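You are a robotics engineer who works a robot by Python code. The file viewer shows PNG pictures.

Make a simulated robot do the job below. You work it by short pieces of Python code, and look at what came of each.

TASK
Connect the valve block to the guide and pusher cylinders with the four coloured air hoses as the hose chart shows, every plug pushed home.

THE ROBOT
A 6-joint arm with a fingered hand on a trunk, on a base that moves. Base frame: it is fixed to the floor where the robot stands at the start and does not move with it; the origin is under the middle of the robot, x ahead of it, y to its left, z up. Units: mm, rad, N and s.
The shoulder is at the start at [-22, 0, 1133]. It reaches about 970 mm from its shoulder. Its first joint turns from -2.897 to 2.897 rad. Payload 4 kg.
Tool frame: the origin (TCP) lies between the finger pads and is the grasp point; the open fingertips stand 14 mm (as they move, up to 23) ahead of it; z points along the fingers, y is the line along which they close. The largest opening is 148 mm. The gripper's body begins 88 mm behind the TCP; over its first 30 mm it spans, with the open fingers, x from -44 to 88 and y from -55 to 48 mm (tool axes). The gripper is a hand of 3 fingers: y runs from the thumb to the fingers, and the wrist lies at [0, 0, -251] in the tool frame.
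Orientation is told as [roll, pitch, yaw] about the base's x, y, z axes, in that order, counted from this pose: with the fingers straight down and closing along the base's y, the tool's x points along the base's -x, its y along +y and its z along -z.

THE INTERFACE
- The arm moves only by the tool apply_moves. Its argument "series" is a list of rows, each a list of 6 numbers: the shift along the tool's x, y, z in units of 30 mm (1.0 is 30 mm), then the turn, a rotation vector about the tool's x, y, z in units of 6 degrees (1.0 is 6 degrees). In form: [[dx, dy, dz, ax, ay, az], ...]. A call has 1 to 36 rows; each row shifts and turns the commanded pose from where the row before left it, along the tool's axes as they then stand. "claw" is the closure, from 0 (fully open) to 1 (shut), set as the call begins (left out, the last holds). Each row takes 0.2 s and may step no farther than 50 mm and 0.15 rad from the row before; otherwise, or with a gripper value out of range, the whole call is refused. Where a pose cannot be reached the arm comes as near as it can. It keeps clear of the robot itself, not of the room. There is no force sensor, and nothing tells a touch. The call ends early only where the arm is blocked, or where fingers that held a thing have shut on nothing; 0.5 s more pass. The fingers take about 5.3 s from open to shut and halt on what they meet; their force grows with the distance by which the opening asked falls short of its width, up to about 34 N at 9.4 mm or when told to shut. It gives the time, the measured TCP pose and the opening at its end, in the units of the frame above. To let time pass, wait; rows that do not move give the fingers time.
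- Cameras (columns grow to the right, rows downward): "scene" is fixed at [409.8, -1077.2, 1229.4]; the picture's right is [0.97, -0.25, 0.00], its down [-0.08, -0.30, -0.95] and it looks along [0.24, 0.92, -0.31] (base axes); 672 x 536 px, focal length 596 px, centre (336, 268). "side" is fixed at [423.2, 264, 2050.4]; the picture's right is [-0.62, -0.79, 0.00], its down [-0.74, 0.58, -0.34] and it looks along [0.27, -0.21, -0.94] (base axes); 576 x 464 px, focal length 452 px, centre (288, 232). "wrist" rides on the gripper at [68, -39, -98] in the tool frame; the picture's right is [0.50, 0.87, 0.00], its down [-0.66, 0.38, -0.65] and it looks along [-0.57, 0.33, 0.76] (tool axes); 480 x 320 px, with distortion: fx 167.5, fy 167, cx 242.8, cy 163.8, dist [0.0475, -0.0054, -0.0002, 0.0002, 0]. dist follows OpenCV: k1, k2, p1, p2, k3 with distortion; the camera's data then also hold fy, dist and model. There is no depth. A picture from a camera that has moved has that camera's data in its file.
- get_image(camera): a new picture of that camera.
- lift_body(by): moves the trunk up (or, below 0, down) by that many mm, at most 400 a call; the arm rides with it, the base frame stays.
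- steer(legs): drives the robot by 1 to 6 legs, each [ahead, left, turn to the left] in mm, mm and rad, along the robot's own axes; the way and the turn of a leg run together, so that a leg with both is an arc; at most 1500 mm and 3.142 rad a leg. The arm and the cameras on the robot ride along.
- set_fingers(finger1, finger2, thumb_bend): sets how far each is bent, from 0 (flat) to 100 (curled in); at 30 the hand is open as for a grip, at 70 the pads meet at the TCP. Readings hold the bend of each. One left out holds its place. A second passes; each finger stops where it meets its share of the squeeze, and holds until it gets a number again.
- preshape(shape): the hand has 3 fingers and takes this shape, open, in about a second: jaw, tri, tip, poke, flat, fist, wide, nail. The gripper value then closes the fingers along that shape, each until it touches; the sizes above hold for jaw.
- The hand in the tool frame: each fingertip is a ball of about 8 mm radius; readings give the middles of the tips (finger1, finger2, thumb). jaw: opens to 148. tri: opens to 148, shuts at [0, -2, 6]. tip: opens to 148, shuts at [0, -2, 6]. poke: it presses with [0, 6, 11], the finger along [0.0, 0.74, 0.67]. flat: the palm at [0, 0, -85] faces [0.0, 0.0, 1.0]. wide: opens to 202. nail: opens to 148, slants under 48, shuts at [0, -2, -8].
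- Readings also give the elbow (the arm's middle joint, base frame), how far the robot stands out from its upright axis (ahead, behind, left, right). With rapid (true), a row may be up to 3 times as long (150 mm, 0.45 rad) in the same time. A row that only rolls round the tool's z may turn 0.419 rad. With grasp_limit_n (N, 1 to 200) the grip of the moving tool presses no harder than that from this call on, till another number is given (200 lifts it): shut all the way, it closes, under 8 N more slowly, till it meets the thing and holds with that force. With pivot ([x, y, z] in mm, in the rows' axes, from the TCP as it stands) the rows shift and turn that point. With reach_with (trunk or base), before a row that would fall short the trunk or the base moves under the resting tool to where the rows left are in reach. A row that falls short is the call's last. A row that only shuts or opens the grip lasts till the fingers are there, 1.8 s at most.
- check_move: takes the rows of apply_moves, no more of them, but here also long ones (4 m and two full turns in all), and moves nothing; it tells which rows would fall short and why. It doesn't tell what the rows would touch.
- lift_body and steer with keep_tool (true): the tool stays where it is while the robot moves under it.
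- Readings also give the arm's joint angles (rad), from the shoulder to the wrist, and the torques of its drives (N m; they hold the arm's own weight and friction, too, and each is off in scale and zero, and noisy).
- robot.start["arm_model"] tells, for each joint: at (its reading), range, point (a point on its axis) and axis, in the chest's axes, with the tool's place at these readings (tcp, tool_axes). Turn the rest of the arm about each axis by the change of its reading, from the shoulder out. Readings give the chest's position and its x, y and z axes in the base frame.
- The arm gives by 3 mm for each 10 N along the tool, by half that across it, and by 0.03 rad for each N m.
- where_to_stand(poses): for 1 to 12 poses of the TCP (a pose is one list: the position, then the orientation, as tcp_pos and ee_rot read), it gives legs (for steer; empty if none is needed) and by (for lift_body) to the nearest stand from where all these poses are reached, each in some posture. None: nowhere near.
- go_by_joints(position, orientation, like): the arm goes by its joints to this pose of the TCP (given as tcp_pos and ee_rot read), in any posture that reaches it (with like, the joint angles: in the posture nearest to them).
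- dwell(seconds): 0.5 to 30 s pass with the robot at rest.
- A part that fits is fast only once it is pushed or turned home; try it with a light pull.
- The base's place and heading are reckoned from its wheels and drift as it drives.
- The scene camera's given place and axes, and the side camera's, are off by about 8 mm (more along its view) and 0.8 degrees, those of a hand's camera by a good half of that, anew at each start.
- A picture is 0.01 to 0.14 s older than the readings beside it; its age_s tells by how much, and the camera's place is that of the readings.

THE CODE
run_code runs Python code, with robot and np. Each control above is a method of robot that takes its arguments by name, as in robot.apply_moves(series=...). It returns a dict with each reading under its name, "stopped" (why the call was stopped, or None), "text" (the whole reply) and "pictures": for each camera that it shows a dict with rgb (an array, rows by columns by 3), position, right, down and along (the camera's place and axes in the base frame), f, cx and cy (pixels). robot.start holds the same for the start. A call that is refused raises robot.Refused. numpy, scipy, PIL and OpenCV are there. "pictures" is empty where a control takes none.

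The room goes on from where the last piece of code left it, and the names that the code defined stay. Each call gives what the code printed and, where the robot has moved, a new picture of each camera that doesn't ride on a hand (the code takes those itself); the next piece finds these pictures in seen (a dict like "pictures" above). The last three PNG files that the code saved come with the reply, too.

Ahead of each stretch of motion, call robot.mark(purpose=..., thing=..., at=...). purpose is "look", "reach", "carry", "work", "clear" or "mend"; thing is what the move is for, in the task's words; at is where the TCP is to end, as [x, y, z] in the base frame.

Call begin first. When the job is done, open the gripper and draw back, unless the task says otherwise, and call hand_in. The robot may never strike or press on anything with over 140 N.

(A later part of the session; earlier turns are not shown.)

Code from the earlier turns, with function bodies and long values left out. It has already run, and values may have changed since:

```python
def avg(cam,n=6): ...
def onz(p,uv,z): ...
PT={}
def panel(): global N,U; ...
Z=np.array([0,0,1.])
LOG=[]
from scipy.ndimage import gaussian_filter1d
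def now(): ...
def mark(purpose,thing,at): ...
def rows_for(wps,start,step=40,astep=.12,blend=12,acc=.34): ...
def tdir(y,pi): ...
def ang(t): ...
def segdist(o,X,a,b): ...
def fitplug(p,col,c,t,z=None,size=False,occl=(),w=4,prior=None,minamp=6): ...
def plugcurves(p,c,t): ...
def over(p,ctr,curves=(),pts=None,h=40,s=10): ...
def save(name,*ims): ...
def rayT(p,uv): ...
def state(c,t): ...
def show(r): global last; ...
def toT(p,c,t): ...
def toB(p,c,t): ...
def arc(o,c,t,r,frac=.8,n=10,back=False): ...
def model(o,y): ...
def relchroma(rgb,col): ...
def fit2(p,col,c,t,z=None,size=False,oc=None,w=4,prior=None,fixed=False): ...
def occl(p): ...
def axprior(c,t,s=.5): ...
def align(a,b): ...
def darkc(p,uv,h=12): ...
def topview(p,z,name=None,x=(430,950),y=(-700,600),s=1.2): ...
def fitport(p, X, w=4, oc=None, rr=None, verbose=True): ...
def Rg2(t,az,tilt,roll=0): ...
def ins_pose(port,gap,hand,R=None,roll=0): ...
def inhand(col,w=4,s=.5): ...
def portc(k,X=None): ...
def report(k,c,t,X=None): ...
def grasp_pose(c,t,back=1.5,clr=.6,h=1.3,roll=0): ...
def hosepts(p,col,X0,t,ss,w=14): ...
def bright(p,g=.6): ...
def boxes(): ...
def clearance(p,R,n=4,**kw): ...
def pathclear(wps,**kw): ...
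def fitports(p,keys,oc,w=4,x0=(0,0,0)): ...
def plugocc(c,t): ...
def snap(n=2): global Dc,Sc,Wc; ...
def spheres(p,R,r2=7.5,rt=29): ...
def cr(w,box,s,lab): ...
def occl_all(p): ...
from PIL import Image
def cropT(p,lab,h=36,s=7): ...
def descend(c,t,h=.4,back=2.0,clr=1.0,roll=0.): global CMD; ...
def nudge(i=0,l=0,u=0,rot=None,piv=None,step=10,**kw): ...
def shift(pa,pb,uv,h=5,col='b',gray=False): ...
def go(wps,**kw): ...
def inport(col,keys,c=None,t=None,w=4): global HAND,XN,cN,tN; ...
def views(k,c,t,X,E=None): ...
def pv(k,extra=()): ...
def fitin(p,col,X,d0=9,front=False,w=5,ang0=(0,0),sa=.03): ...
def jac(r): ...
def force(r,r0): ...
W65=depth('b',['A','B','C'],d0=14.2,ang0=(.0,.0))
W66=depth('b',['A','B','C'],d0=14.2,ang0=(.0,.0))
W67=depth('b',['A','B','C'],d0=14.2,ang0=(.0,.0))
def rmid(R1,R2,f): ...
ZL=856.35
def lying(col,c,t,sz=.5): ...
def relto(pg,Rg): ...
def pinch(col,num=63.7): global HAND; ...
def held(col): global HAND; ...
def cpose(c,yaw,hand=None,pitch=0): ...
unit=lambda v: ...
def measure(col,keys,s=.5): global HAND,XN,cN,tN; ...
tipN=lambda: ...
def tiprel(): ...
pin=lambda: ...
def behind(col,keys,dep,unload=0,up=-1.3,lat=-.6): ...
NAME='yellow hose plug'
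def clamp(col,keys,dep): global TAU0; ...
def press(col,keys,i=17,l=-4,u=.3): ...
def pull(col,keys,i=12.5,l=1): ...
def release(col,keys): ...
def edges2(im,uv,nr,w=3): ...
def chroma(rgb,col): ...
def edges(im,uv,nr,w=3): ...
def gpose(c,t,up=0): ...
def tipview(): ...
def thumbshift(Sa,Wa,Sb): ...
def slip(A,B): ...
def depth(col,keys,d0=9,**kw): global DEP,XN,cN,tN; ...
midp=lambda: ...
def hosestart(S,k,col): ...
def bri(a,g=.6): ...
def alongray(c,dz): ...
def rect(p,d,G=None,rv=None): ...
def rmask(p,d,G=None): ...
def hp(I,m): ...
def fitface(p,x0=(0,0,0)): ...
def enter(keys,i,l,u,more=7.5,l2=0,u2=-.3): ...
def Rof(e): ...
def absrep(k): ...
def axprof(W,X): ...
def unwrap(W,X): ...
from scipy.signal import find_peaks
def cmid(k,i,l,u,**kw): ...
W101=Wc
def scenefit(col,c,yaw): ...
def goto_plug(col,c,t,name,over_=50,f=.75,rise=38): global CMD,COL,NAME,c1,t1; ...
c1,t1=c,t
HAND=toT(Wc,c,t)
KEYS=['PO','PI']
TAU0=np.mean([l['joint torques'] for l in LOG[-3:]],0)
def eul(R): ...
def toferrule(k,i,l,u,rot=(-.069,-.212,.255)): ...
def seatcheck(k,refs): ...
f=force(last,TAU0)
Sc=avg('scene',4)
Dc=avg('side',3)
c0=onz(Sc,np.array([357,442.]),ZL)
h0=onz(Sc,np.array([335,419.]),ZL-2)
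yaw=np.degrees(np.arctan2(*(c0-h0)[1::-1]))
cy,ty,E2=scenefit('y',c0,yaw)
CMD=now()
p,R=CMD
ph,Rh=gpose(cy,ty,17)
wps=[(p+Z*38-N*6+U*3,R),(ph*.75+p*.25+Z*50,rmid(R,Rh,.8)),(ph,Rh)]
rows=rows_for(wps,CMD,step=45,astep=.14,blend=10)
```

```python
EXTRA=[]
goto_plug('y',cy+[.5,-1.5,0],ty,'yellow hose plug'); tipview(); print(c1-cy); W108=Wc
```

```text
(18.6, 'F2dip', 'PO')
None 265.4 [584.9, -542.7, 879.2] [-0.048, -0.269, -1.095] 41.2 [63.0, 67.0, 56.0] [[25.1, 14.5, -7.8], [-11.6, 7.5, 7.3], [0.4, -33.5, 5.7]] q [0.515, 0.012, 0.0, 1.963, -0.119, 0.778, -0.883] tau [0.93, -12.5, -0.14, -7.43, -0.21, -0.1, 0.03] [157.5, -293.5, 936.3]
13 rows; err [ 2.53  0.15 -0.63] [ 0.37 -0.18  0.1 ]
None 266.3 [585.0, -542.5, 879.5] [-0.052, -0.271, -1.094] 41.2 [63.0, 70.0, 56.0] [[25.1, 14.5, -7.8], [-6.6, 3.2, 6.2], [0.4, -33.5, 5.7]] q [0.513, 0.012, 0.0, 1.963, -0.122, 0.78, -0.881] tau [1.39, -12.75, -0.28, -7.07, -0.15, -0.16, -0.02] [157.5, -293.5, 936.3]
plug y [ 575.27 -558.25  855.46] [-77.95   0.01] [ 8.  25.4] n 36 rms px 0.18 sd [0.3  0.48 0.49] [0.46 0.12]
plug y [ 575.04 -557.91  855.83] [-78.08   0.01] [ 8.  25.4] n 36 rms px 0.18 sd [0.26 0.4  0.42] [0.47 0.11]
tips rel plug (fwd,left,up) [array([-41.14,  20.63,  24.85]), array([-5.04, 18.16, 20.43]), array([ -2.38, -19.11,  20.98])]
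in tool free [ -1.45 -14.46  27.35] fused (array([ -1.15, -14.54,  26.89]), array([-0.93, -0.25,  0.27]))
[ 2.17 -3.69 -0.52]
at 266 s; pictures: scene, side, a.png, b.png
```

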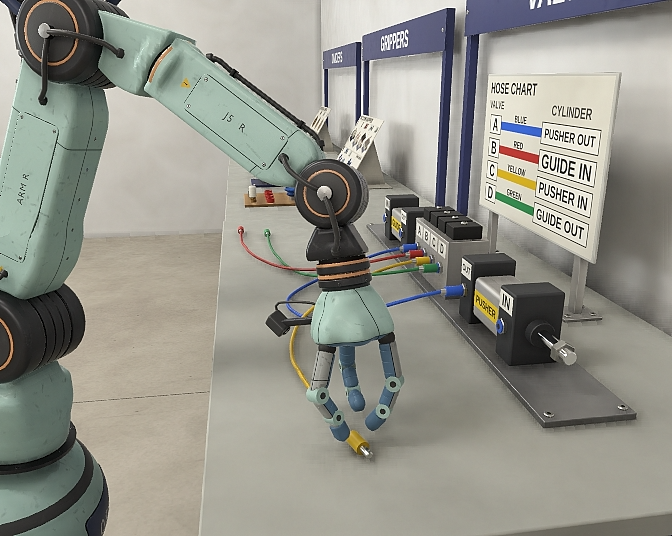

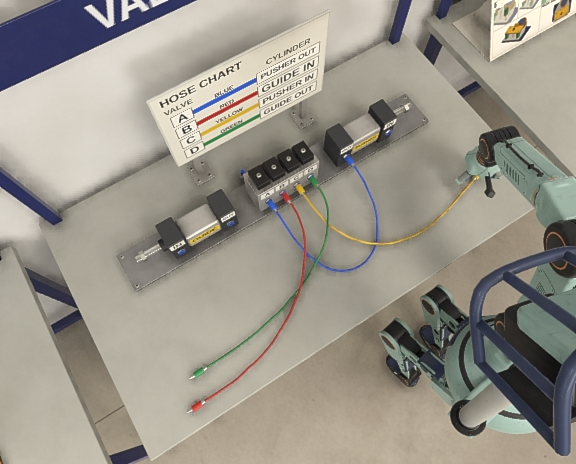

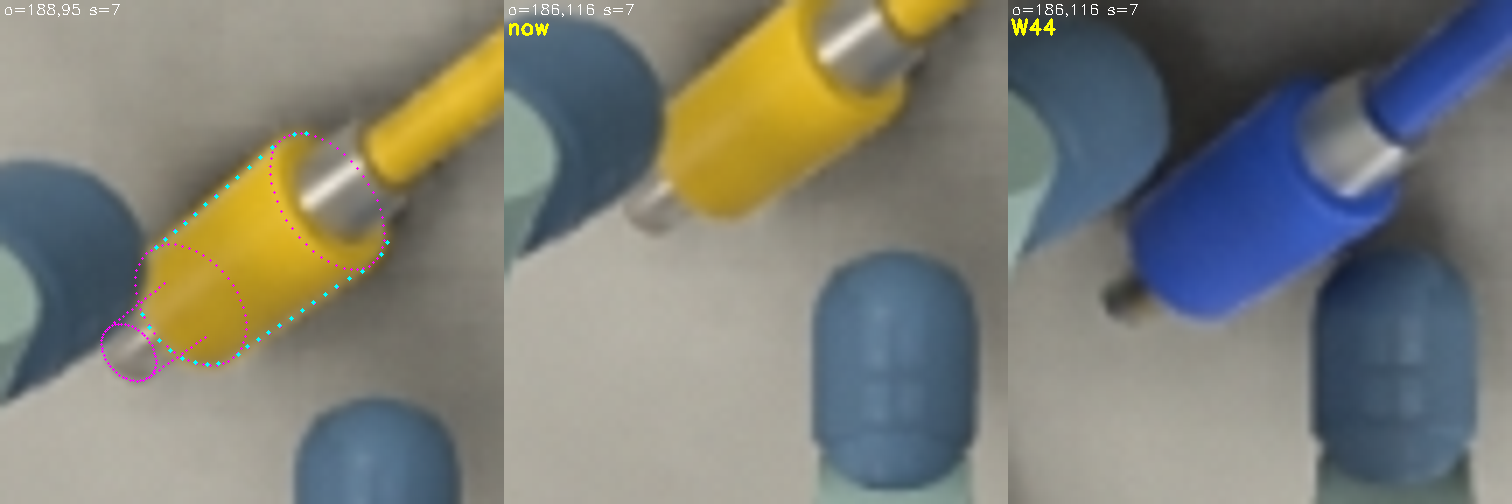

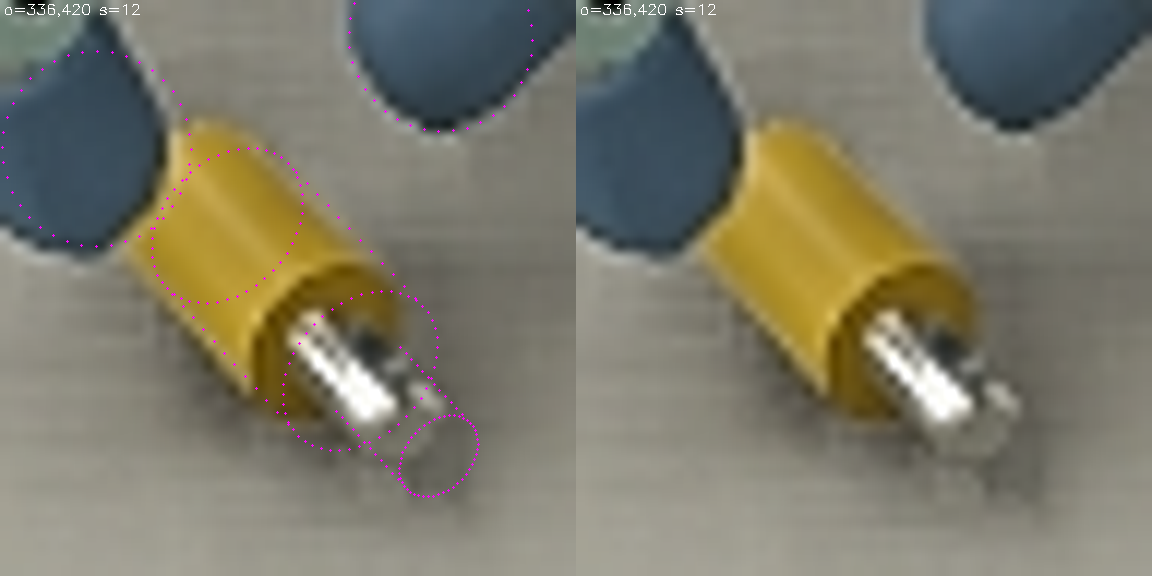

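```python
GC=np.array([-3.9,-13.3,10.25]); TAU0=np.mean([l['joint torques'] for l in LOG[-2:]],0)
go([relto(*gpose(c1,t1))],step=12); c1,t1=lying('y',c1,t1); tipview(); print(force(last,TAU0))
```

```text
None 267.4 [582.9, -546.3, 864.1] [-0.06, -0.275, -1.093] 41.2 [63.0, 70.0, 56.0] [[25.1, 14.5, -7.8], [-7.2, 4.0, 5.4], [0.4, -33.5, 5.7]] q [0.511, 0.035, 0.0, 1.99, -0.143, 0.731, -0.862] tau [0.99, -11.54, -0.28, -6.17, -0.19, 0.01, 0.04] [157.7, -292.7, 934.9]
4 rows; err [ 2.16  0.07 -0.94] [ 0.1  -0.04  0.23]
plug y [ 575.63 -557.78  855.85] [-78.05   0.01] [ 8.  25.4] n 40 rms px 0.21 sd [0.29 0.45 0.38] [0.43 0.11]
plug y [ 575.5  -557.56  856.03] [-78.04   0.01] [ 8.  25.4] n 40 rms px 0.2 sd [0.24 0.37 0.31] [0.42 0.11]
tips rel plug (fwd,left,up) [array([-38.34,  18.2 ,   7.12]), array([-2.09, 16.48,  3.85]), array([  0.29, -21.71,   3.72])]
in tool free [ -4.07 -12.18   9.71] fused (array([ -3.87, -12.22,   9.47]), array([-0.93, -0.25,  0.28]))
[-0.32 -0.4  -2.7 ]
at 267 s; pictures: scene, side, a.png, b.png
```

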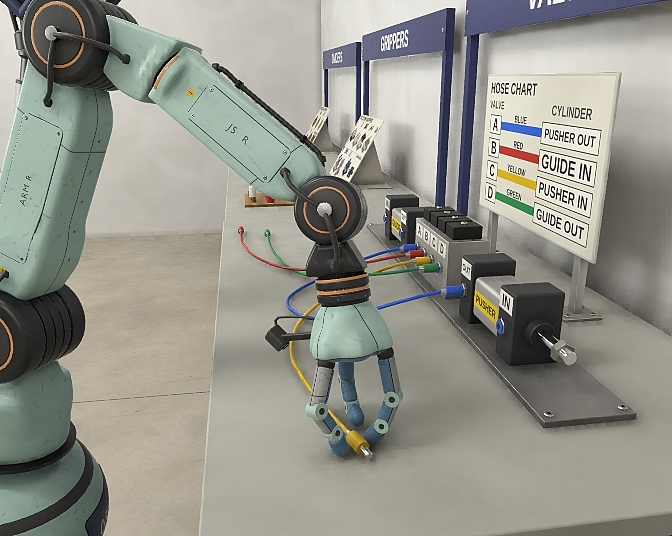

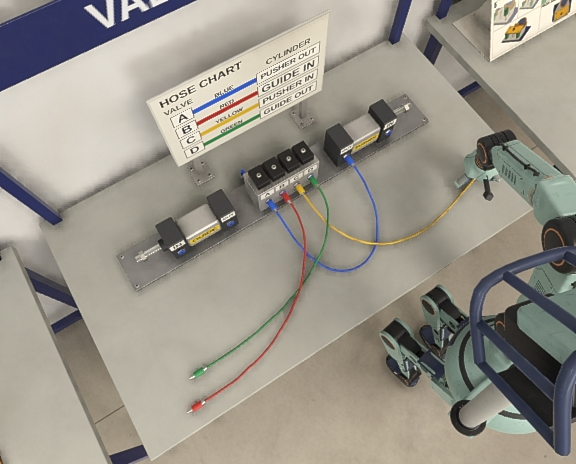

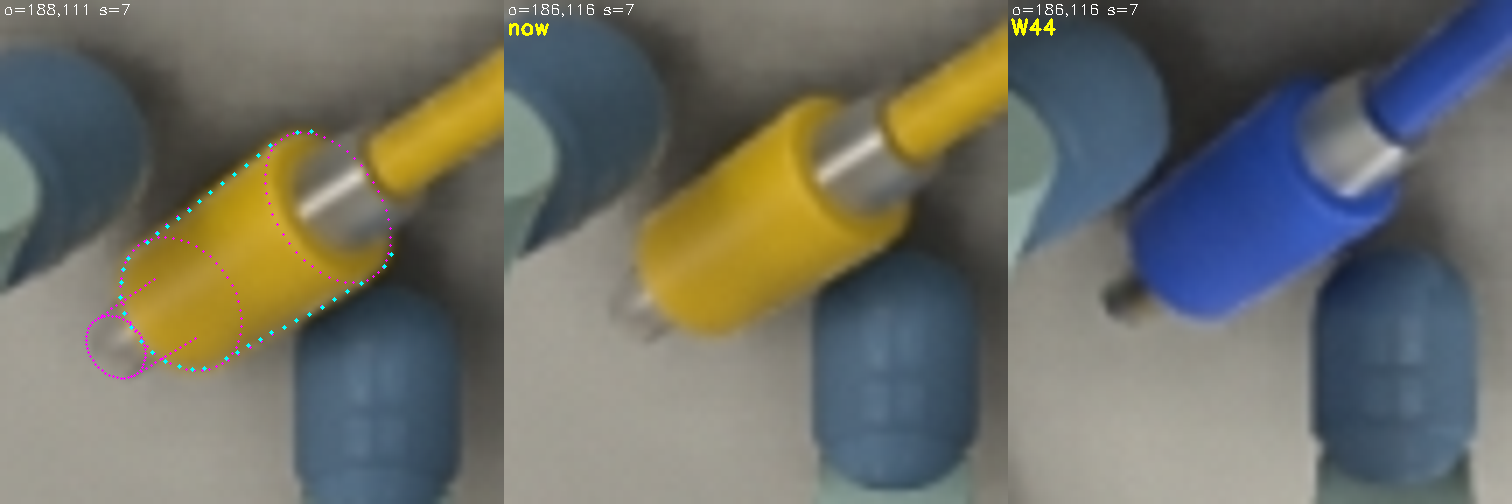

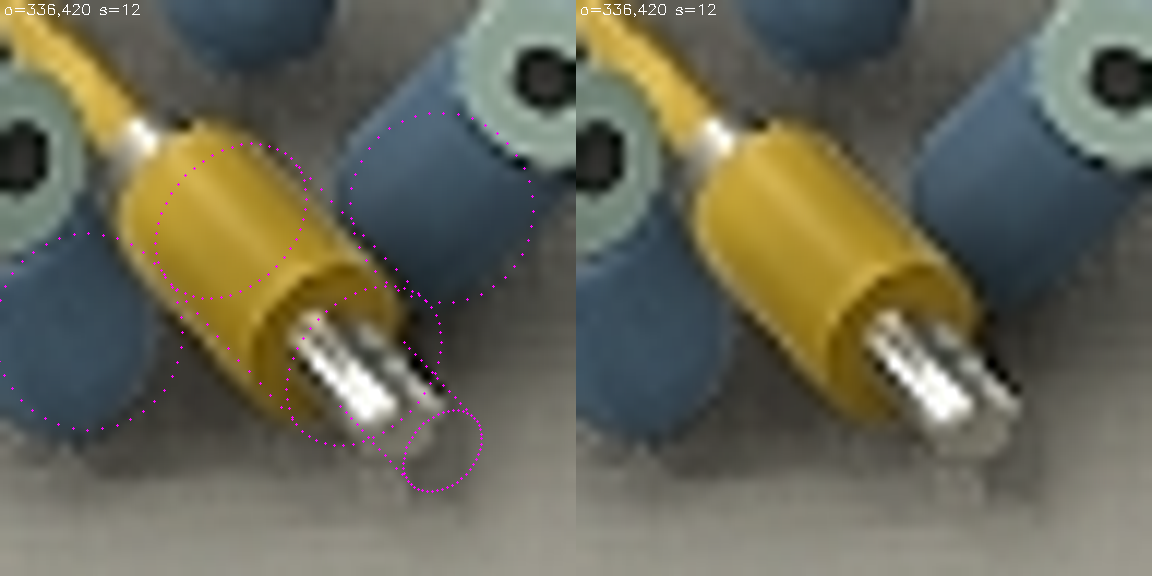

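```python
p,R=CMD; go([(p+Z*1.0,R)],step=12); c1,t1=lying('y',c1,t1); tipview(); print(force(last,TAU0))
```

```text
None 268.0 [584.9, -545.8, 864.7] [-0.057, -0.279, -1.093] 41.8 [63.0, 70.0, 56.0] [[25.1, 14.5, -7.8], [-6.0, 2.9, 5.9], [-0.1, -35.4, 6.0]] q [0.511, 0.033, 0.0, 1.99, -0.141, 0.73, -0.862] tau [2.07, -10.55, -0.28, -4.91, -0.17, 0.31, -0.03] [157.8, -292.5, 934.9]
1 rows; err [ 2.1   1.21 -0.82] [ 0.19 -0.06  0.24]
plug y [ 574.99 -557.07  855.98] [-78.21   0.01] [ 8.  25.4] n 40 rms px 0.21 sd [0.29 0.45 0.38] [0.44 0.11]
plug y [ 574.89 -556.92  856.12] [-78.21   0.  ] [ 8.  25.4] n 40 rms px 0.2 sd [0.24 0.37 0.31] [0.43 0.11]
tips rel plug (fwd,left,up) [array([-38.77,  18.72,   8.19]), array([-3.21, 15.75,  4.14]), array([  1.  , -22.77,   4.67])]
in tool free [ -3.92 -12.85  10.72] fused (array([ -3.79, -12.88,  10.54]), array([-0.93, -0.25,  0.28]))
[-1.43 -1.01 -5.14]
at 268 s; pictures: scene, side, a.png, b.png
```

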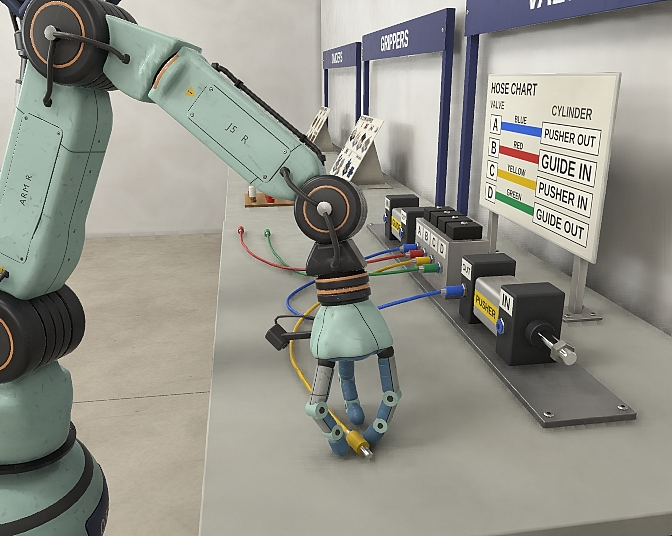

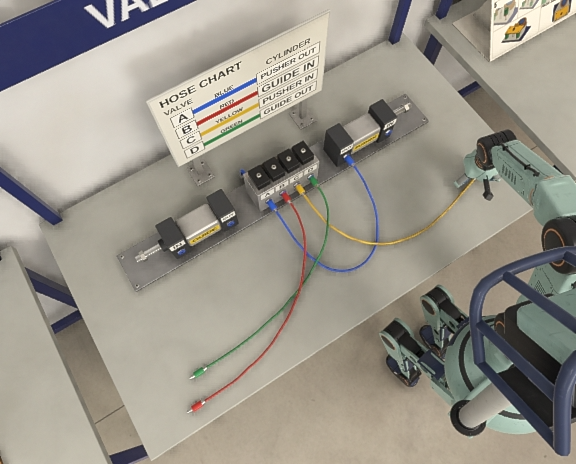

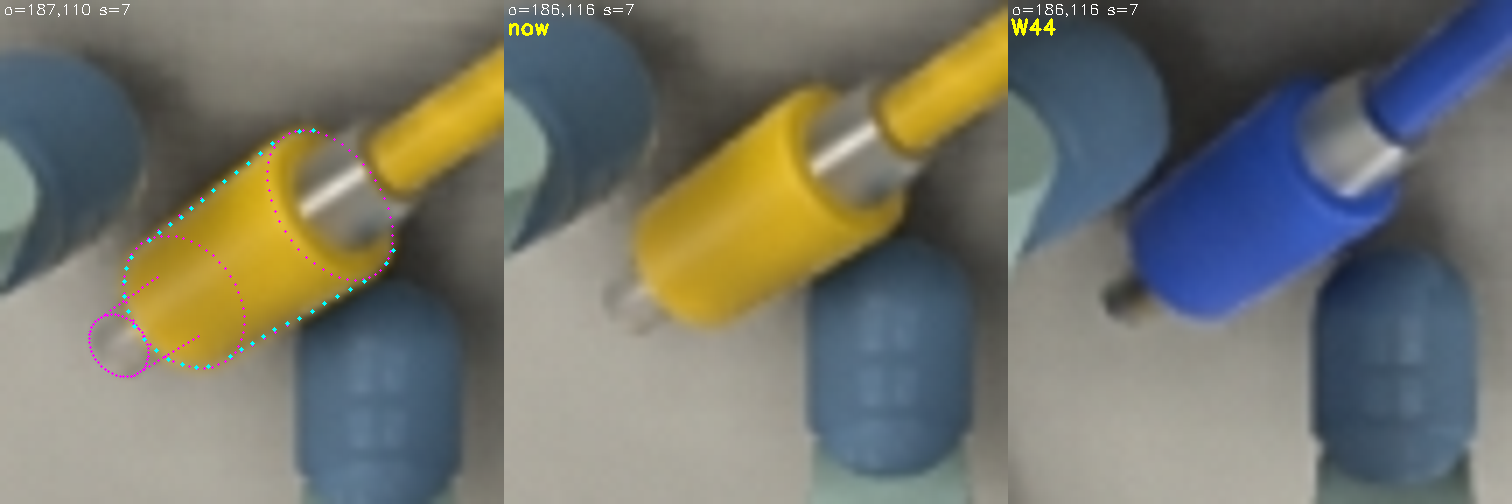

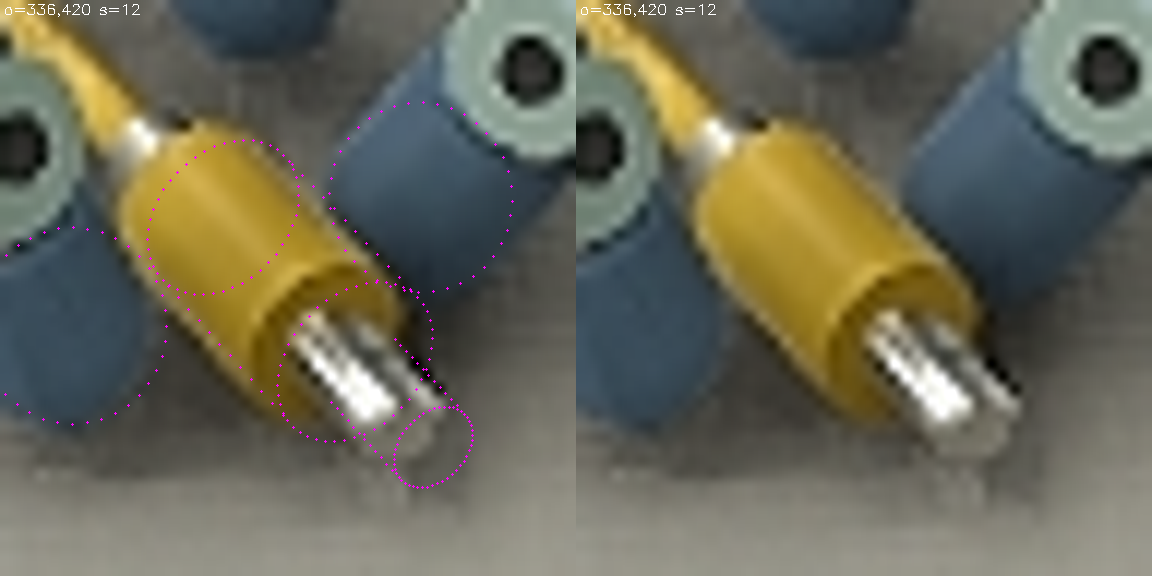

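```python
p,R=CMD; go([(p+Z*.8,R)],step=12); c1,t1=lying('y',c1,t1); tipview(); print(force(last,TAU0))
```

```text
None 268.7 [583.3, -546.1, 864.5] [-0.061, -0.276, -1.092] 41.0 [63.0, 68.0, 56.0] [[25.1, 14.5, -7.8], [-10.1, 5.6, 5.3], [0.1, -33.1, 6.1]] q [0.511, 0.037, 0.0, 1.988, -0.145, 0.731, -0.86] tau [1.25, -13.19, -0.16, -6.71, -0.16, -0.02, -0.01] [157.8, -292.7, 934.9]
1 rows; err [ 1.81  0.79 -3.59] [0.12 0.05 0.21]
plug y [ 575.7  -556.98  854.83] [-77.76   0.01] [ 8.  25.4] n 40 rms px 0.19 sd [0.3  0.45 0.38] [0.42 0.12]
plug y [ 575.53 -556.73  855.07] [-77.68   0.01] [ 8.  25.4] n 40 rms px 0.2 sd [0.28 0.43 0.36] [0.43 0.11]
tips rel plug (fwd,left,up) [array([-38.19,  18.05,   7.25]), array([ 0.33, 18.36,  4.75]), array([  0.47, -21.65,   3.56])]
in tool free [ -4.13 -11.76   9.9 ] fused (array([ -3.92, -11.81,   9.59]), array([-0.93, -0.24,  0.28]))
[-0.66  0.3  -0.08]
at 269 s; pictures: scene, side, a.png, b.png
```

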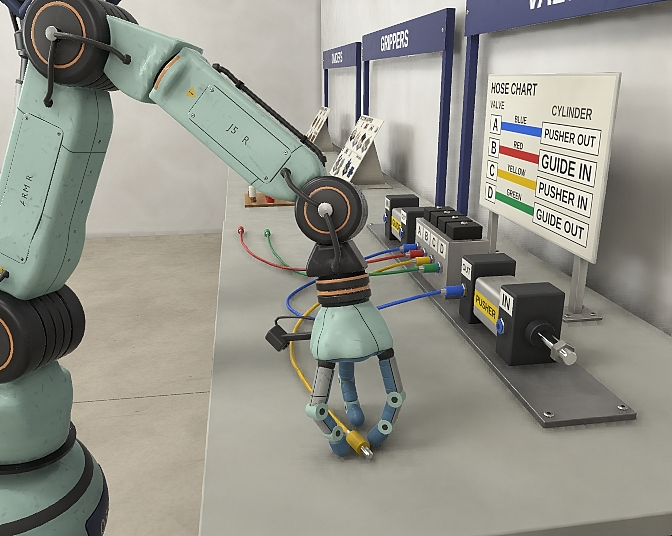

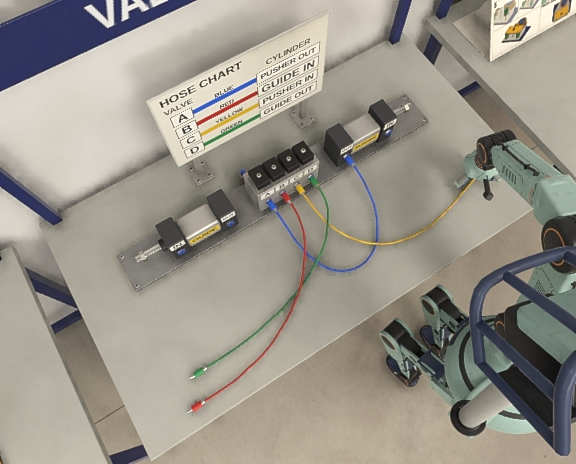

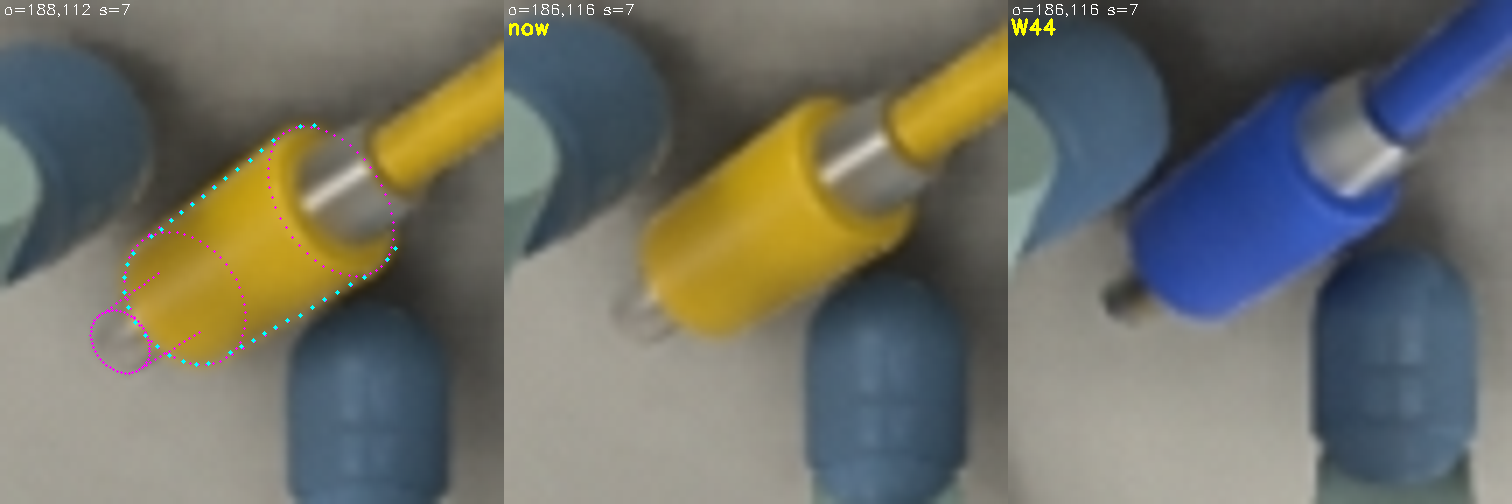

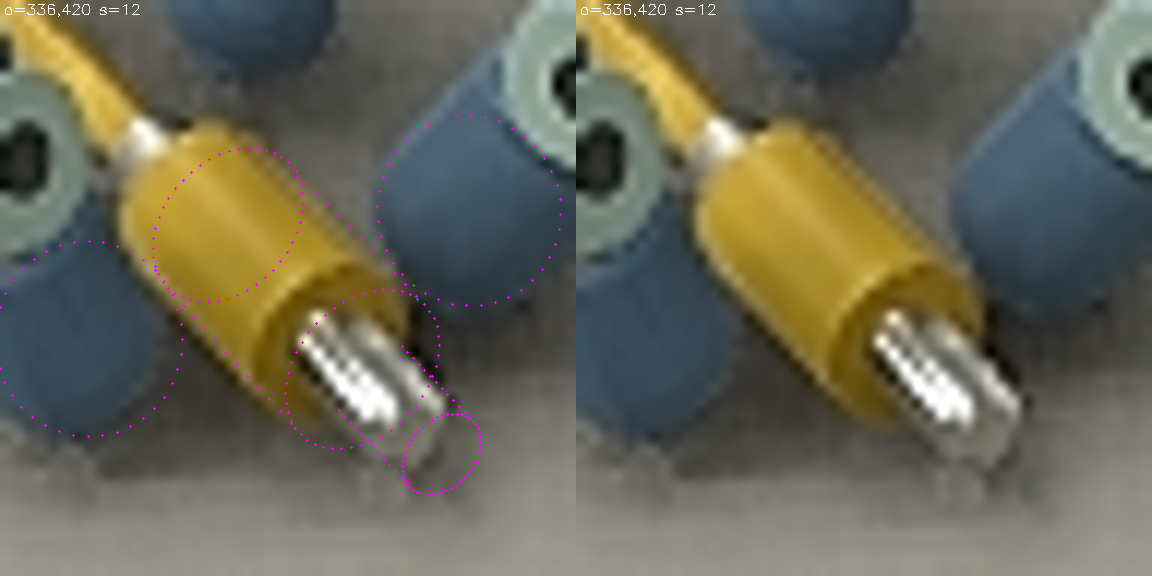

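```python
pinch('y'); print(force(last,TAU0)); c1,t1=toB(Wc,*HAND); tipview()
```

```text
None 270.0 [582.9, -546.0, 864.8] [-0.061, -0.275, -1.092] 26.8 [63.0, 66.0, 64.0] [[25.2, 14.9, -9.3], [-12.6, 7.9, 7.2], [-0.3, -16.2, 4.3]] q [0.513, 0.033, 0.0, 1.991, -0.141, 0.731, -0.864] tau [2.0, -11.56, 0.01, -6.24, -0.17, -0.07, -0.06] [157.9, -292.7, 934.8]
plug y [ 577.79 -557.66  855.29] [-86.61  -0.96] [ 8.  25.4] n 18 rms px 0.09 sd [0.8  0.58 0.92] [2.23 2.48]
plug y [ 578.08 -557.97  854.94] [-86.37  -0.99] [ 8.  25.4] n 18 rms px 0.1 sd [0.83 0.6  0.96] [2.23 2.48]
tips rel plug (fwd,left,up) [array([-41.21,   9.1 ,   7.69]), array([-0.66, 18.37,  3.2 ]), array([-2.86, -8.74,  4.04])]
HAND (array([-5.07, -9.02,  9.46]), array([-0.87, -0.39,  0.29])) tcp moved [-0.76 -1.21 -0.04] d 27.212313389346374
[-0.16 -0.97 -2.9 ]
at 270 s; pictures: scene, side, a.png, b.png
```

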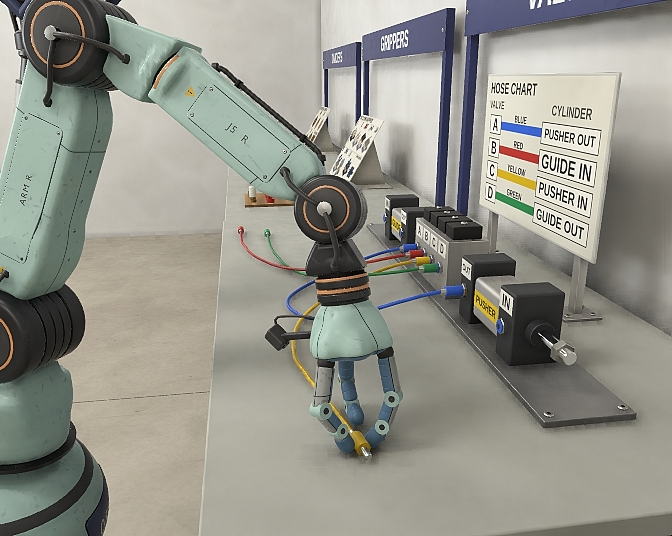

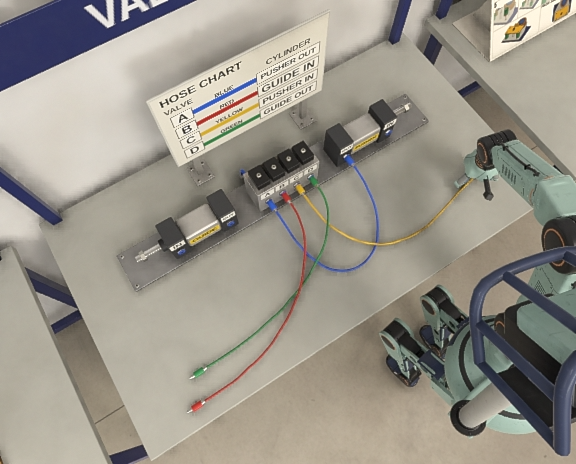

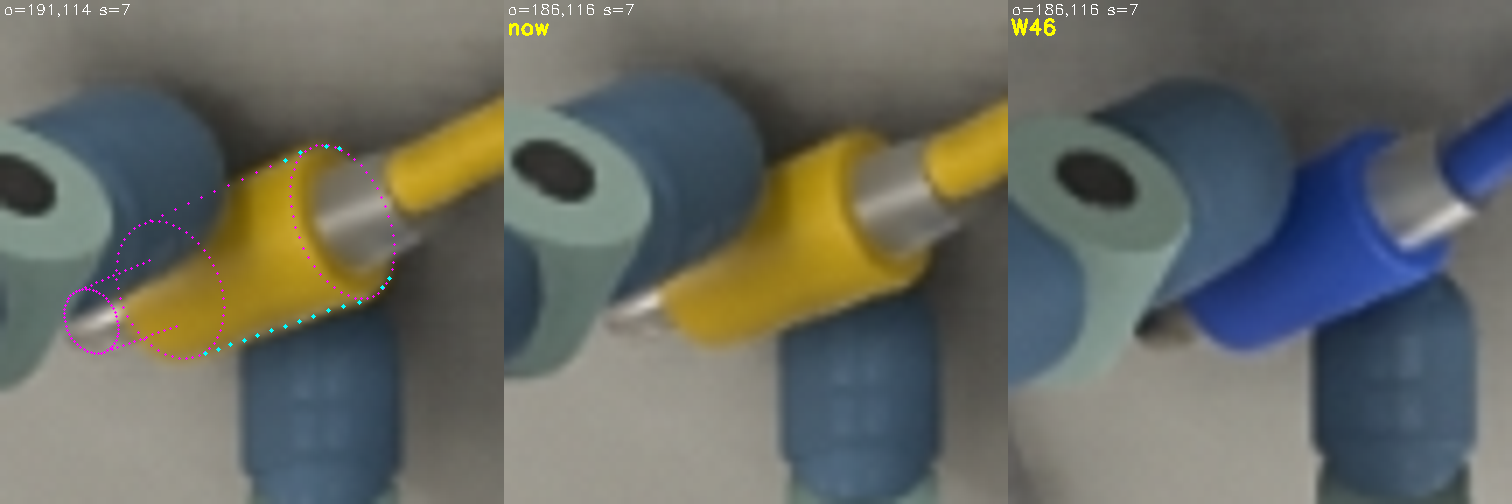

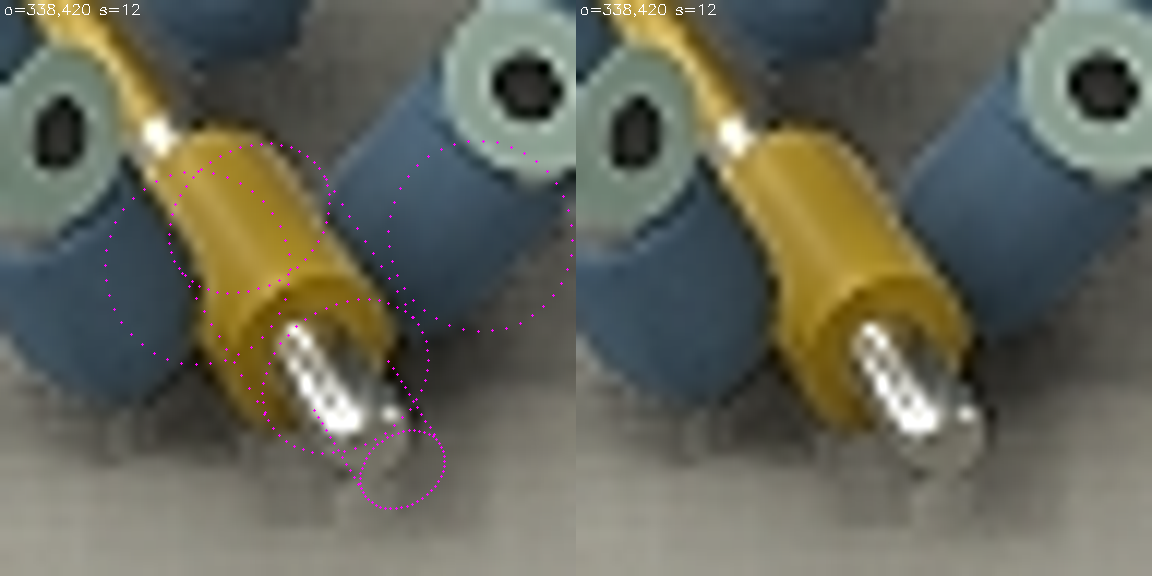

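```python
Wa=Wc; CMD=now()
mark('carry',NAME+' to PUSHER IN',ins_pose(PT['PI'],2,HAND)[0])
p,R=CMD; go([(p+Z*12+np.array([4,0,0]),R)],step=6)
snap(); c,t,E=inhand('y',w=5,s=.5); slip(Wa,Wc); print(force(last,TAU0))
save('a.png',over(Wc,c,plugcurves(Wc,c,t),E,h=36,s=7),cropT(Wc,'now'),cropT(Wa,'before')); c1,t1=c,t; tipview()
```

```text
None 272.0 [587.2, -545.5, 876.1] [-0.061, -0.275, -1.092] 31.0 [63.0, 71.0, 63.0] [[25.2, 14.8, -8.6], [-11.1, -7.4, 4.5], [-0.6, -21.7, 6.1]] q [0.508, 0.023, 0.0, 1.962, -0.138, 0.77, -0.866] tau [1.73, -12.44, -0.16, -7.33, -0.13, -0.15, -0.05] [157.9, -292.8, 934.9]
5 rows; err [-0.15  2.08 -0.01] [ 0.15 -0.05  0.07]
plug y [ 584.65 -555.52  866.39] [-84.85  -7.43] [ 8.  25.4] n 4 rms px 0.65 sd [1.44 0.48 2.24] [11.69 14.23]
tips rel plug (fwd,left,up) [array([-41.54,   7.77,   4.86]), array([2.25, 0.97, 9.1 ]), array([ -0.98, -16.08,   5.11])]
in hand (array([-5.34, -6.55, 11.91]), array([-0.85, -0.35,  0.4 ]))
rear shift: fwd mm -4.59 perp px (+ = up/left) 1.29
[ 0.12 -0.14 -0.14]
at 272 s; pictures: scene, side, a.png, b.png
```

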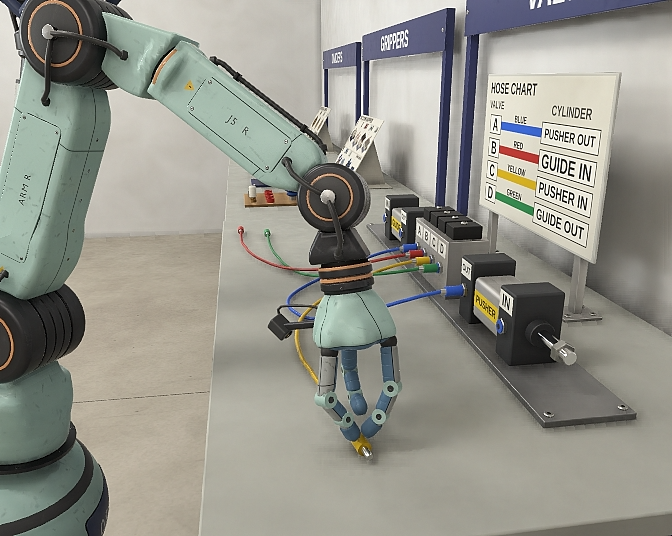

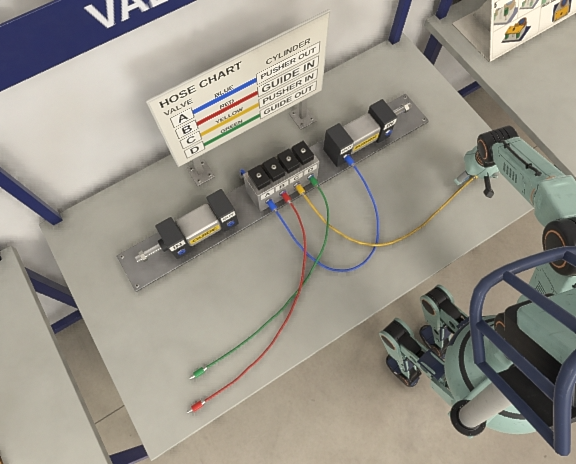

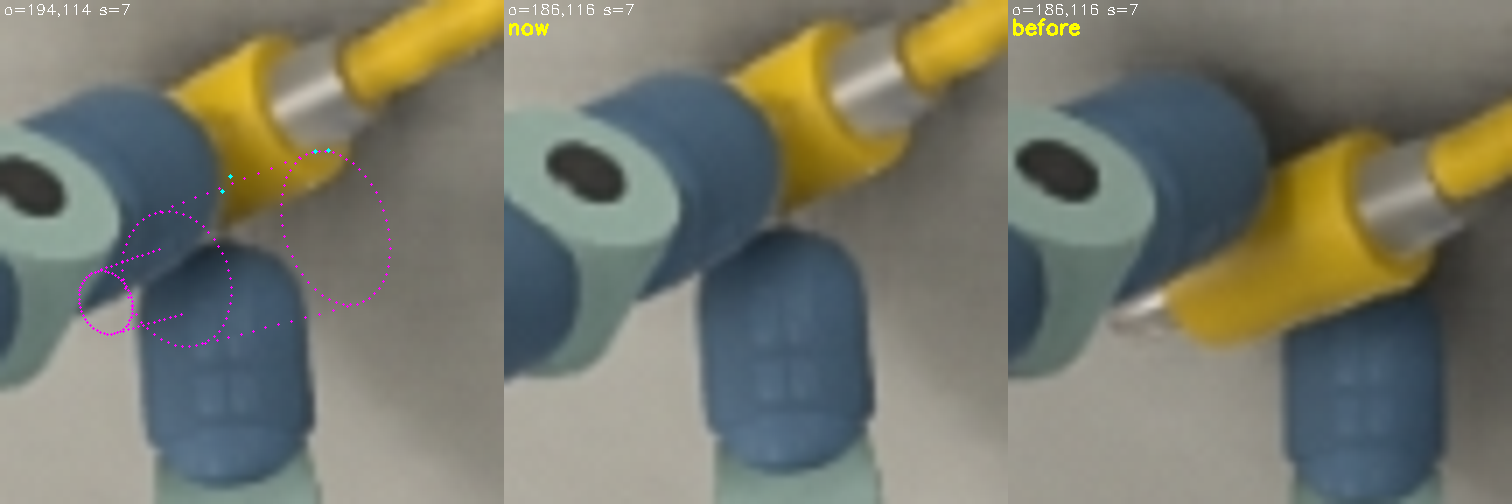

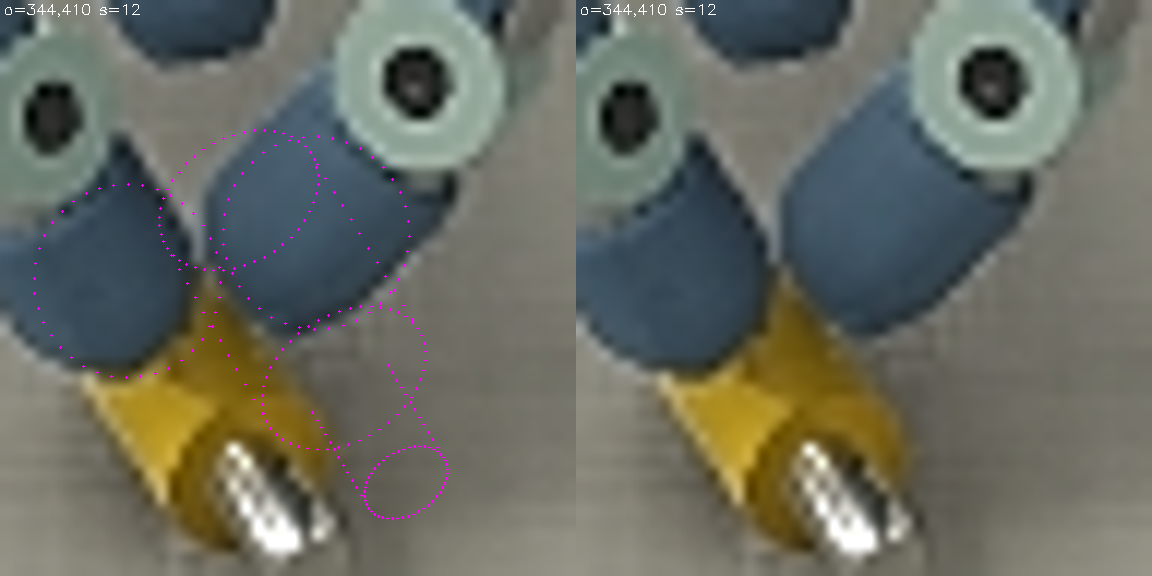

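```python
mark('mend',NAME+', grip anew',now()[0]-Z*12)
show(robot.set_fingers(finger2=70.3,thumb_bend=57))
Sc=avg('scene',2); c1,t1=lying('y',np.array([578,-558,ZL]),tdir(np.radians(-84),0)); tipview()
```

```text
None 272.9 [587.1, -545.6, 876.0] [-0.061, -0.275, -1.092] 41.2 [63.0, 70.0, 55.0] [[25.2, 14.8, -8.6], [-6.0, 4.1, 5.3], [0.2, -34.1, 5.8]] q [0.508, 0.023, 0.0, 1.963, -0.138, 0.77, -0.866] tau [1.5, -13.06, -0.16, -7.08, -0.18, -0.17, 0.0] [157.9, -292.8, 934.9]
plug y [ 577.75 -559.58  854.96] [-84.82   0.01] [ 8.  25.4] n 36 rms px 0.18 sd [0.3  0.5  0.47] [0.47 0.12]
plug y [ 577.46 -559.13  855.41] [-84.79   0.01] [ 8.  25.4] n 36 rms px 0.19 sd [0.28 0.44 0.43] [0.48 0.12]
tips rel plug (fwd,left,up) [array([-43.51,  15.18,  20.96]), array([-8.03, 17.22, 16.67]), array([  0.41, -20.55,  16.76])]
in tool free [ -2.76 -13.77  23.31] fused (array([ -2.38, -13.85,  22.73]), array([-0.89, -0.36,  0.27]))
at 273 s; pictures: scene, side, a.png, b.png
```

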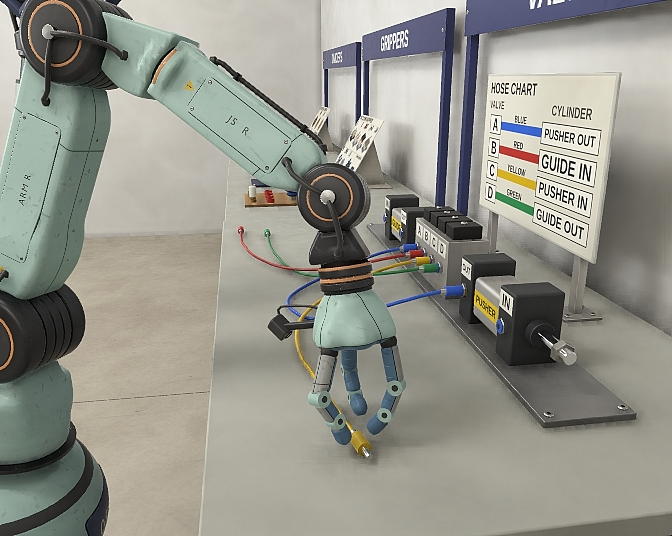

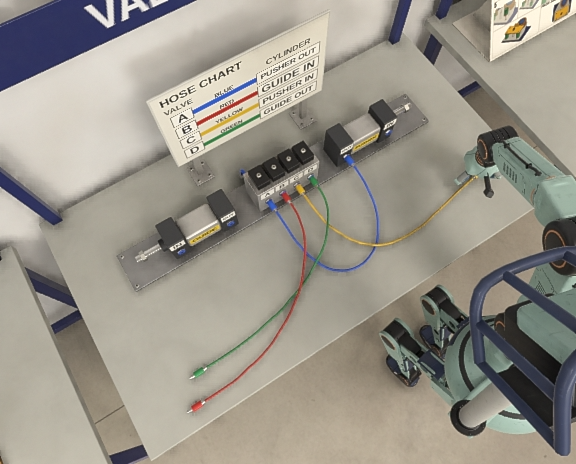

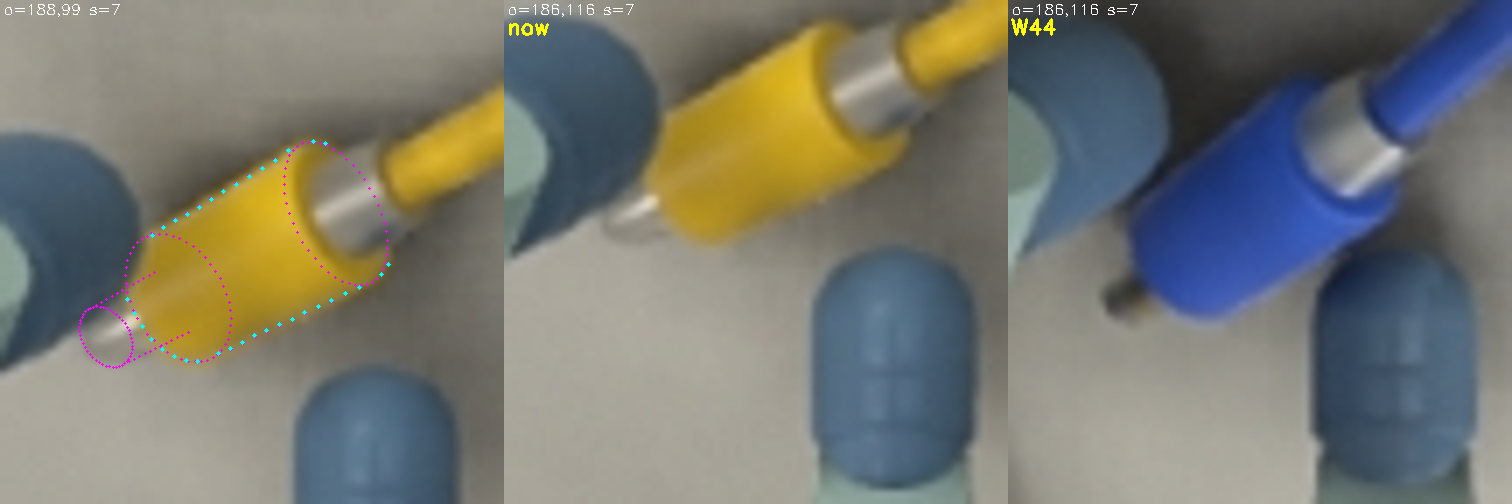

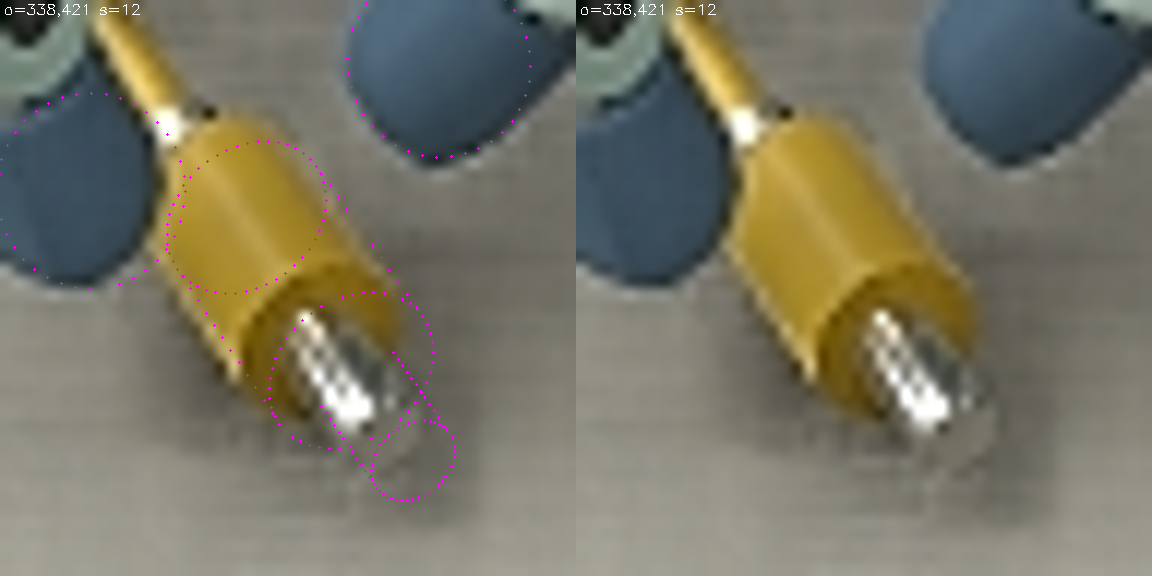

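```python
GC=np.array([-3.9,-13.7,10.35]); TAU0=np.mean([l['joint torques'] for l in LOG[-2:]],0)
go([relto(*gpose(c1,t1))],step=8); c1,t1=lying('y',c1,t1); tipview(); print(force(last,TAU0))
```

```text
None 274.2 [587.7, -548.2, 864.3] [-0.056, -0.277, -1.217] 41.2 [63.0, 70.0, 55.0] [[25.2, 14.8, -8.6], [-6.0, 4.1, 5.3], [0.2, -34.1, 5.8]] q [0.499, 0.061, 0.0, 1.951, -0.173, 0.771, -0.709] tau [2.16, -12.06, -0.18, -5.14, -0.16, 0.06, -0.05] [157.8, -292.6, 934.9]
4 rows; err [-2.08  1.27 -1.71] [ 0.03 -0.04 -0.34]
plug y [ 576.05 -559.31  854.46] [-85.16   0.01] [ 8.  25.4] n 40 rms px 0.21 sd [0.24 0.49 0.38] [0.43 0.11]
plug y [ 575.9 -559.   854.7] [-85.19   0.  ] [ 8.  25.4] n 40 rms px 0.23 sd [0.22 0.45 0.36] [0.45 0.11]
tips rel plug (fwd,left,up) [array([-38.49,  19.46,   7.89]), array([-3.02, 17.26,  3.63]), array([  0.86, -21.25,   3.68])]
in tool free [ -3.68 -13.08   9.71] fused (array([ -3.42, -13.12,   9.39]), array([-0.93, -0.25,  0.28]))
[-1.11 -0.79 -3.92]
at 274 s; pictures: scene, side, a.png, b.png
```

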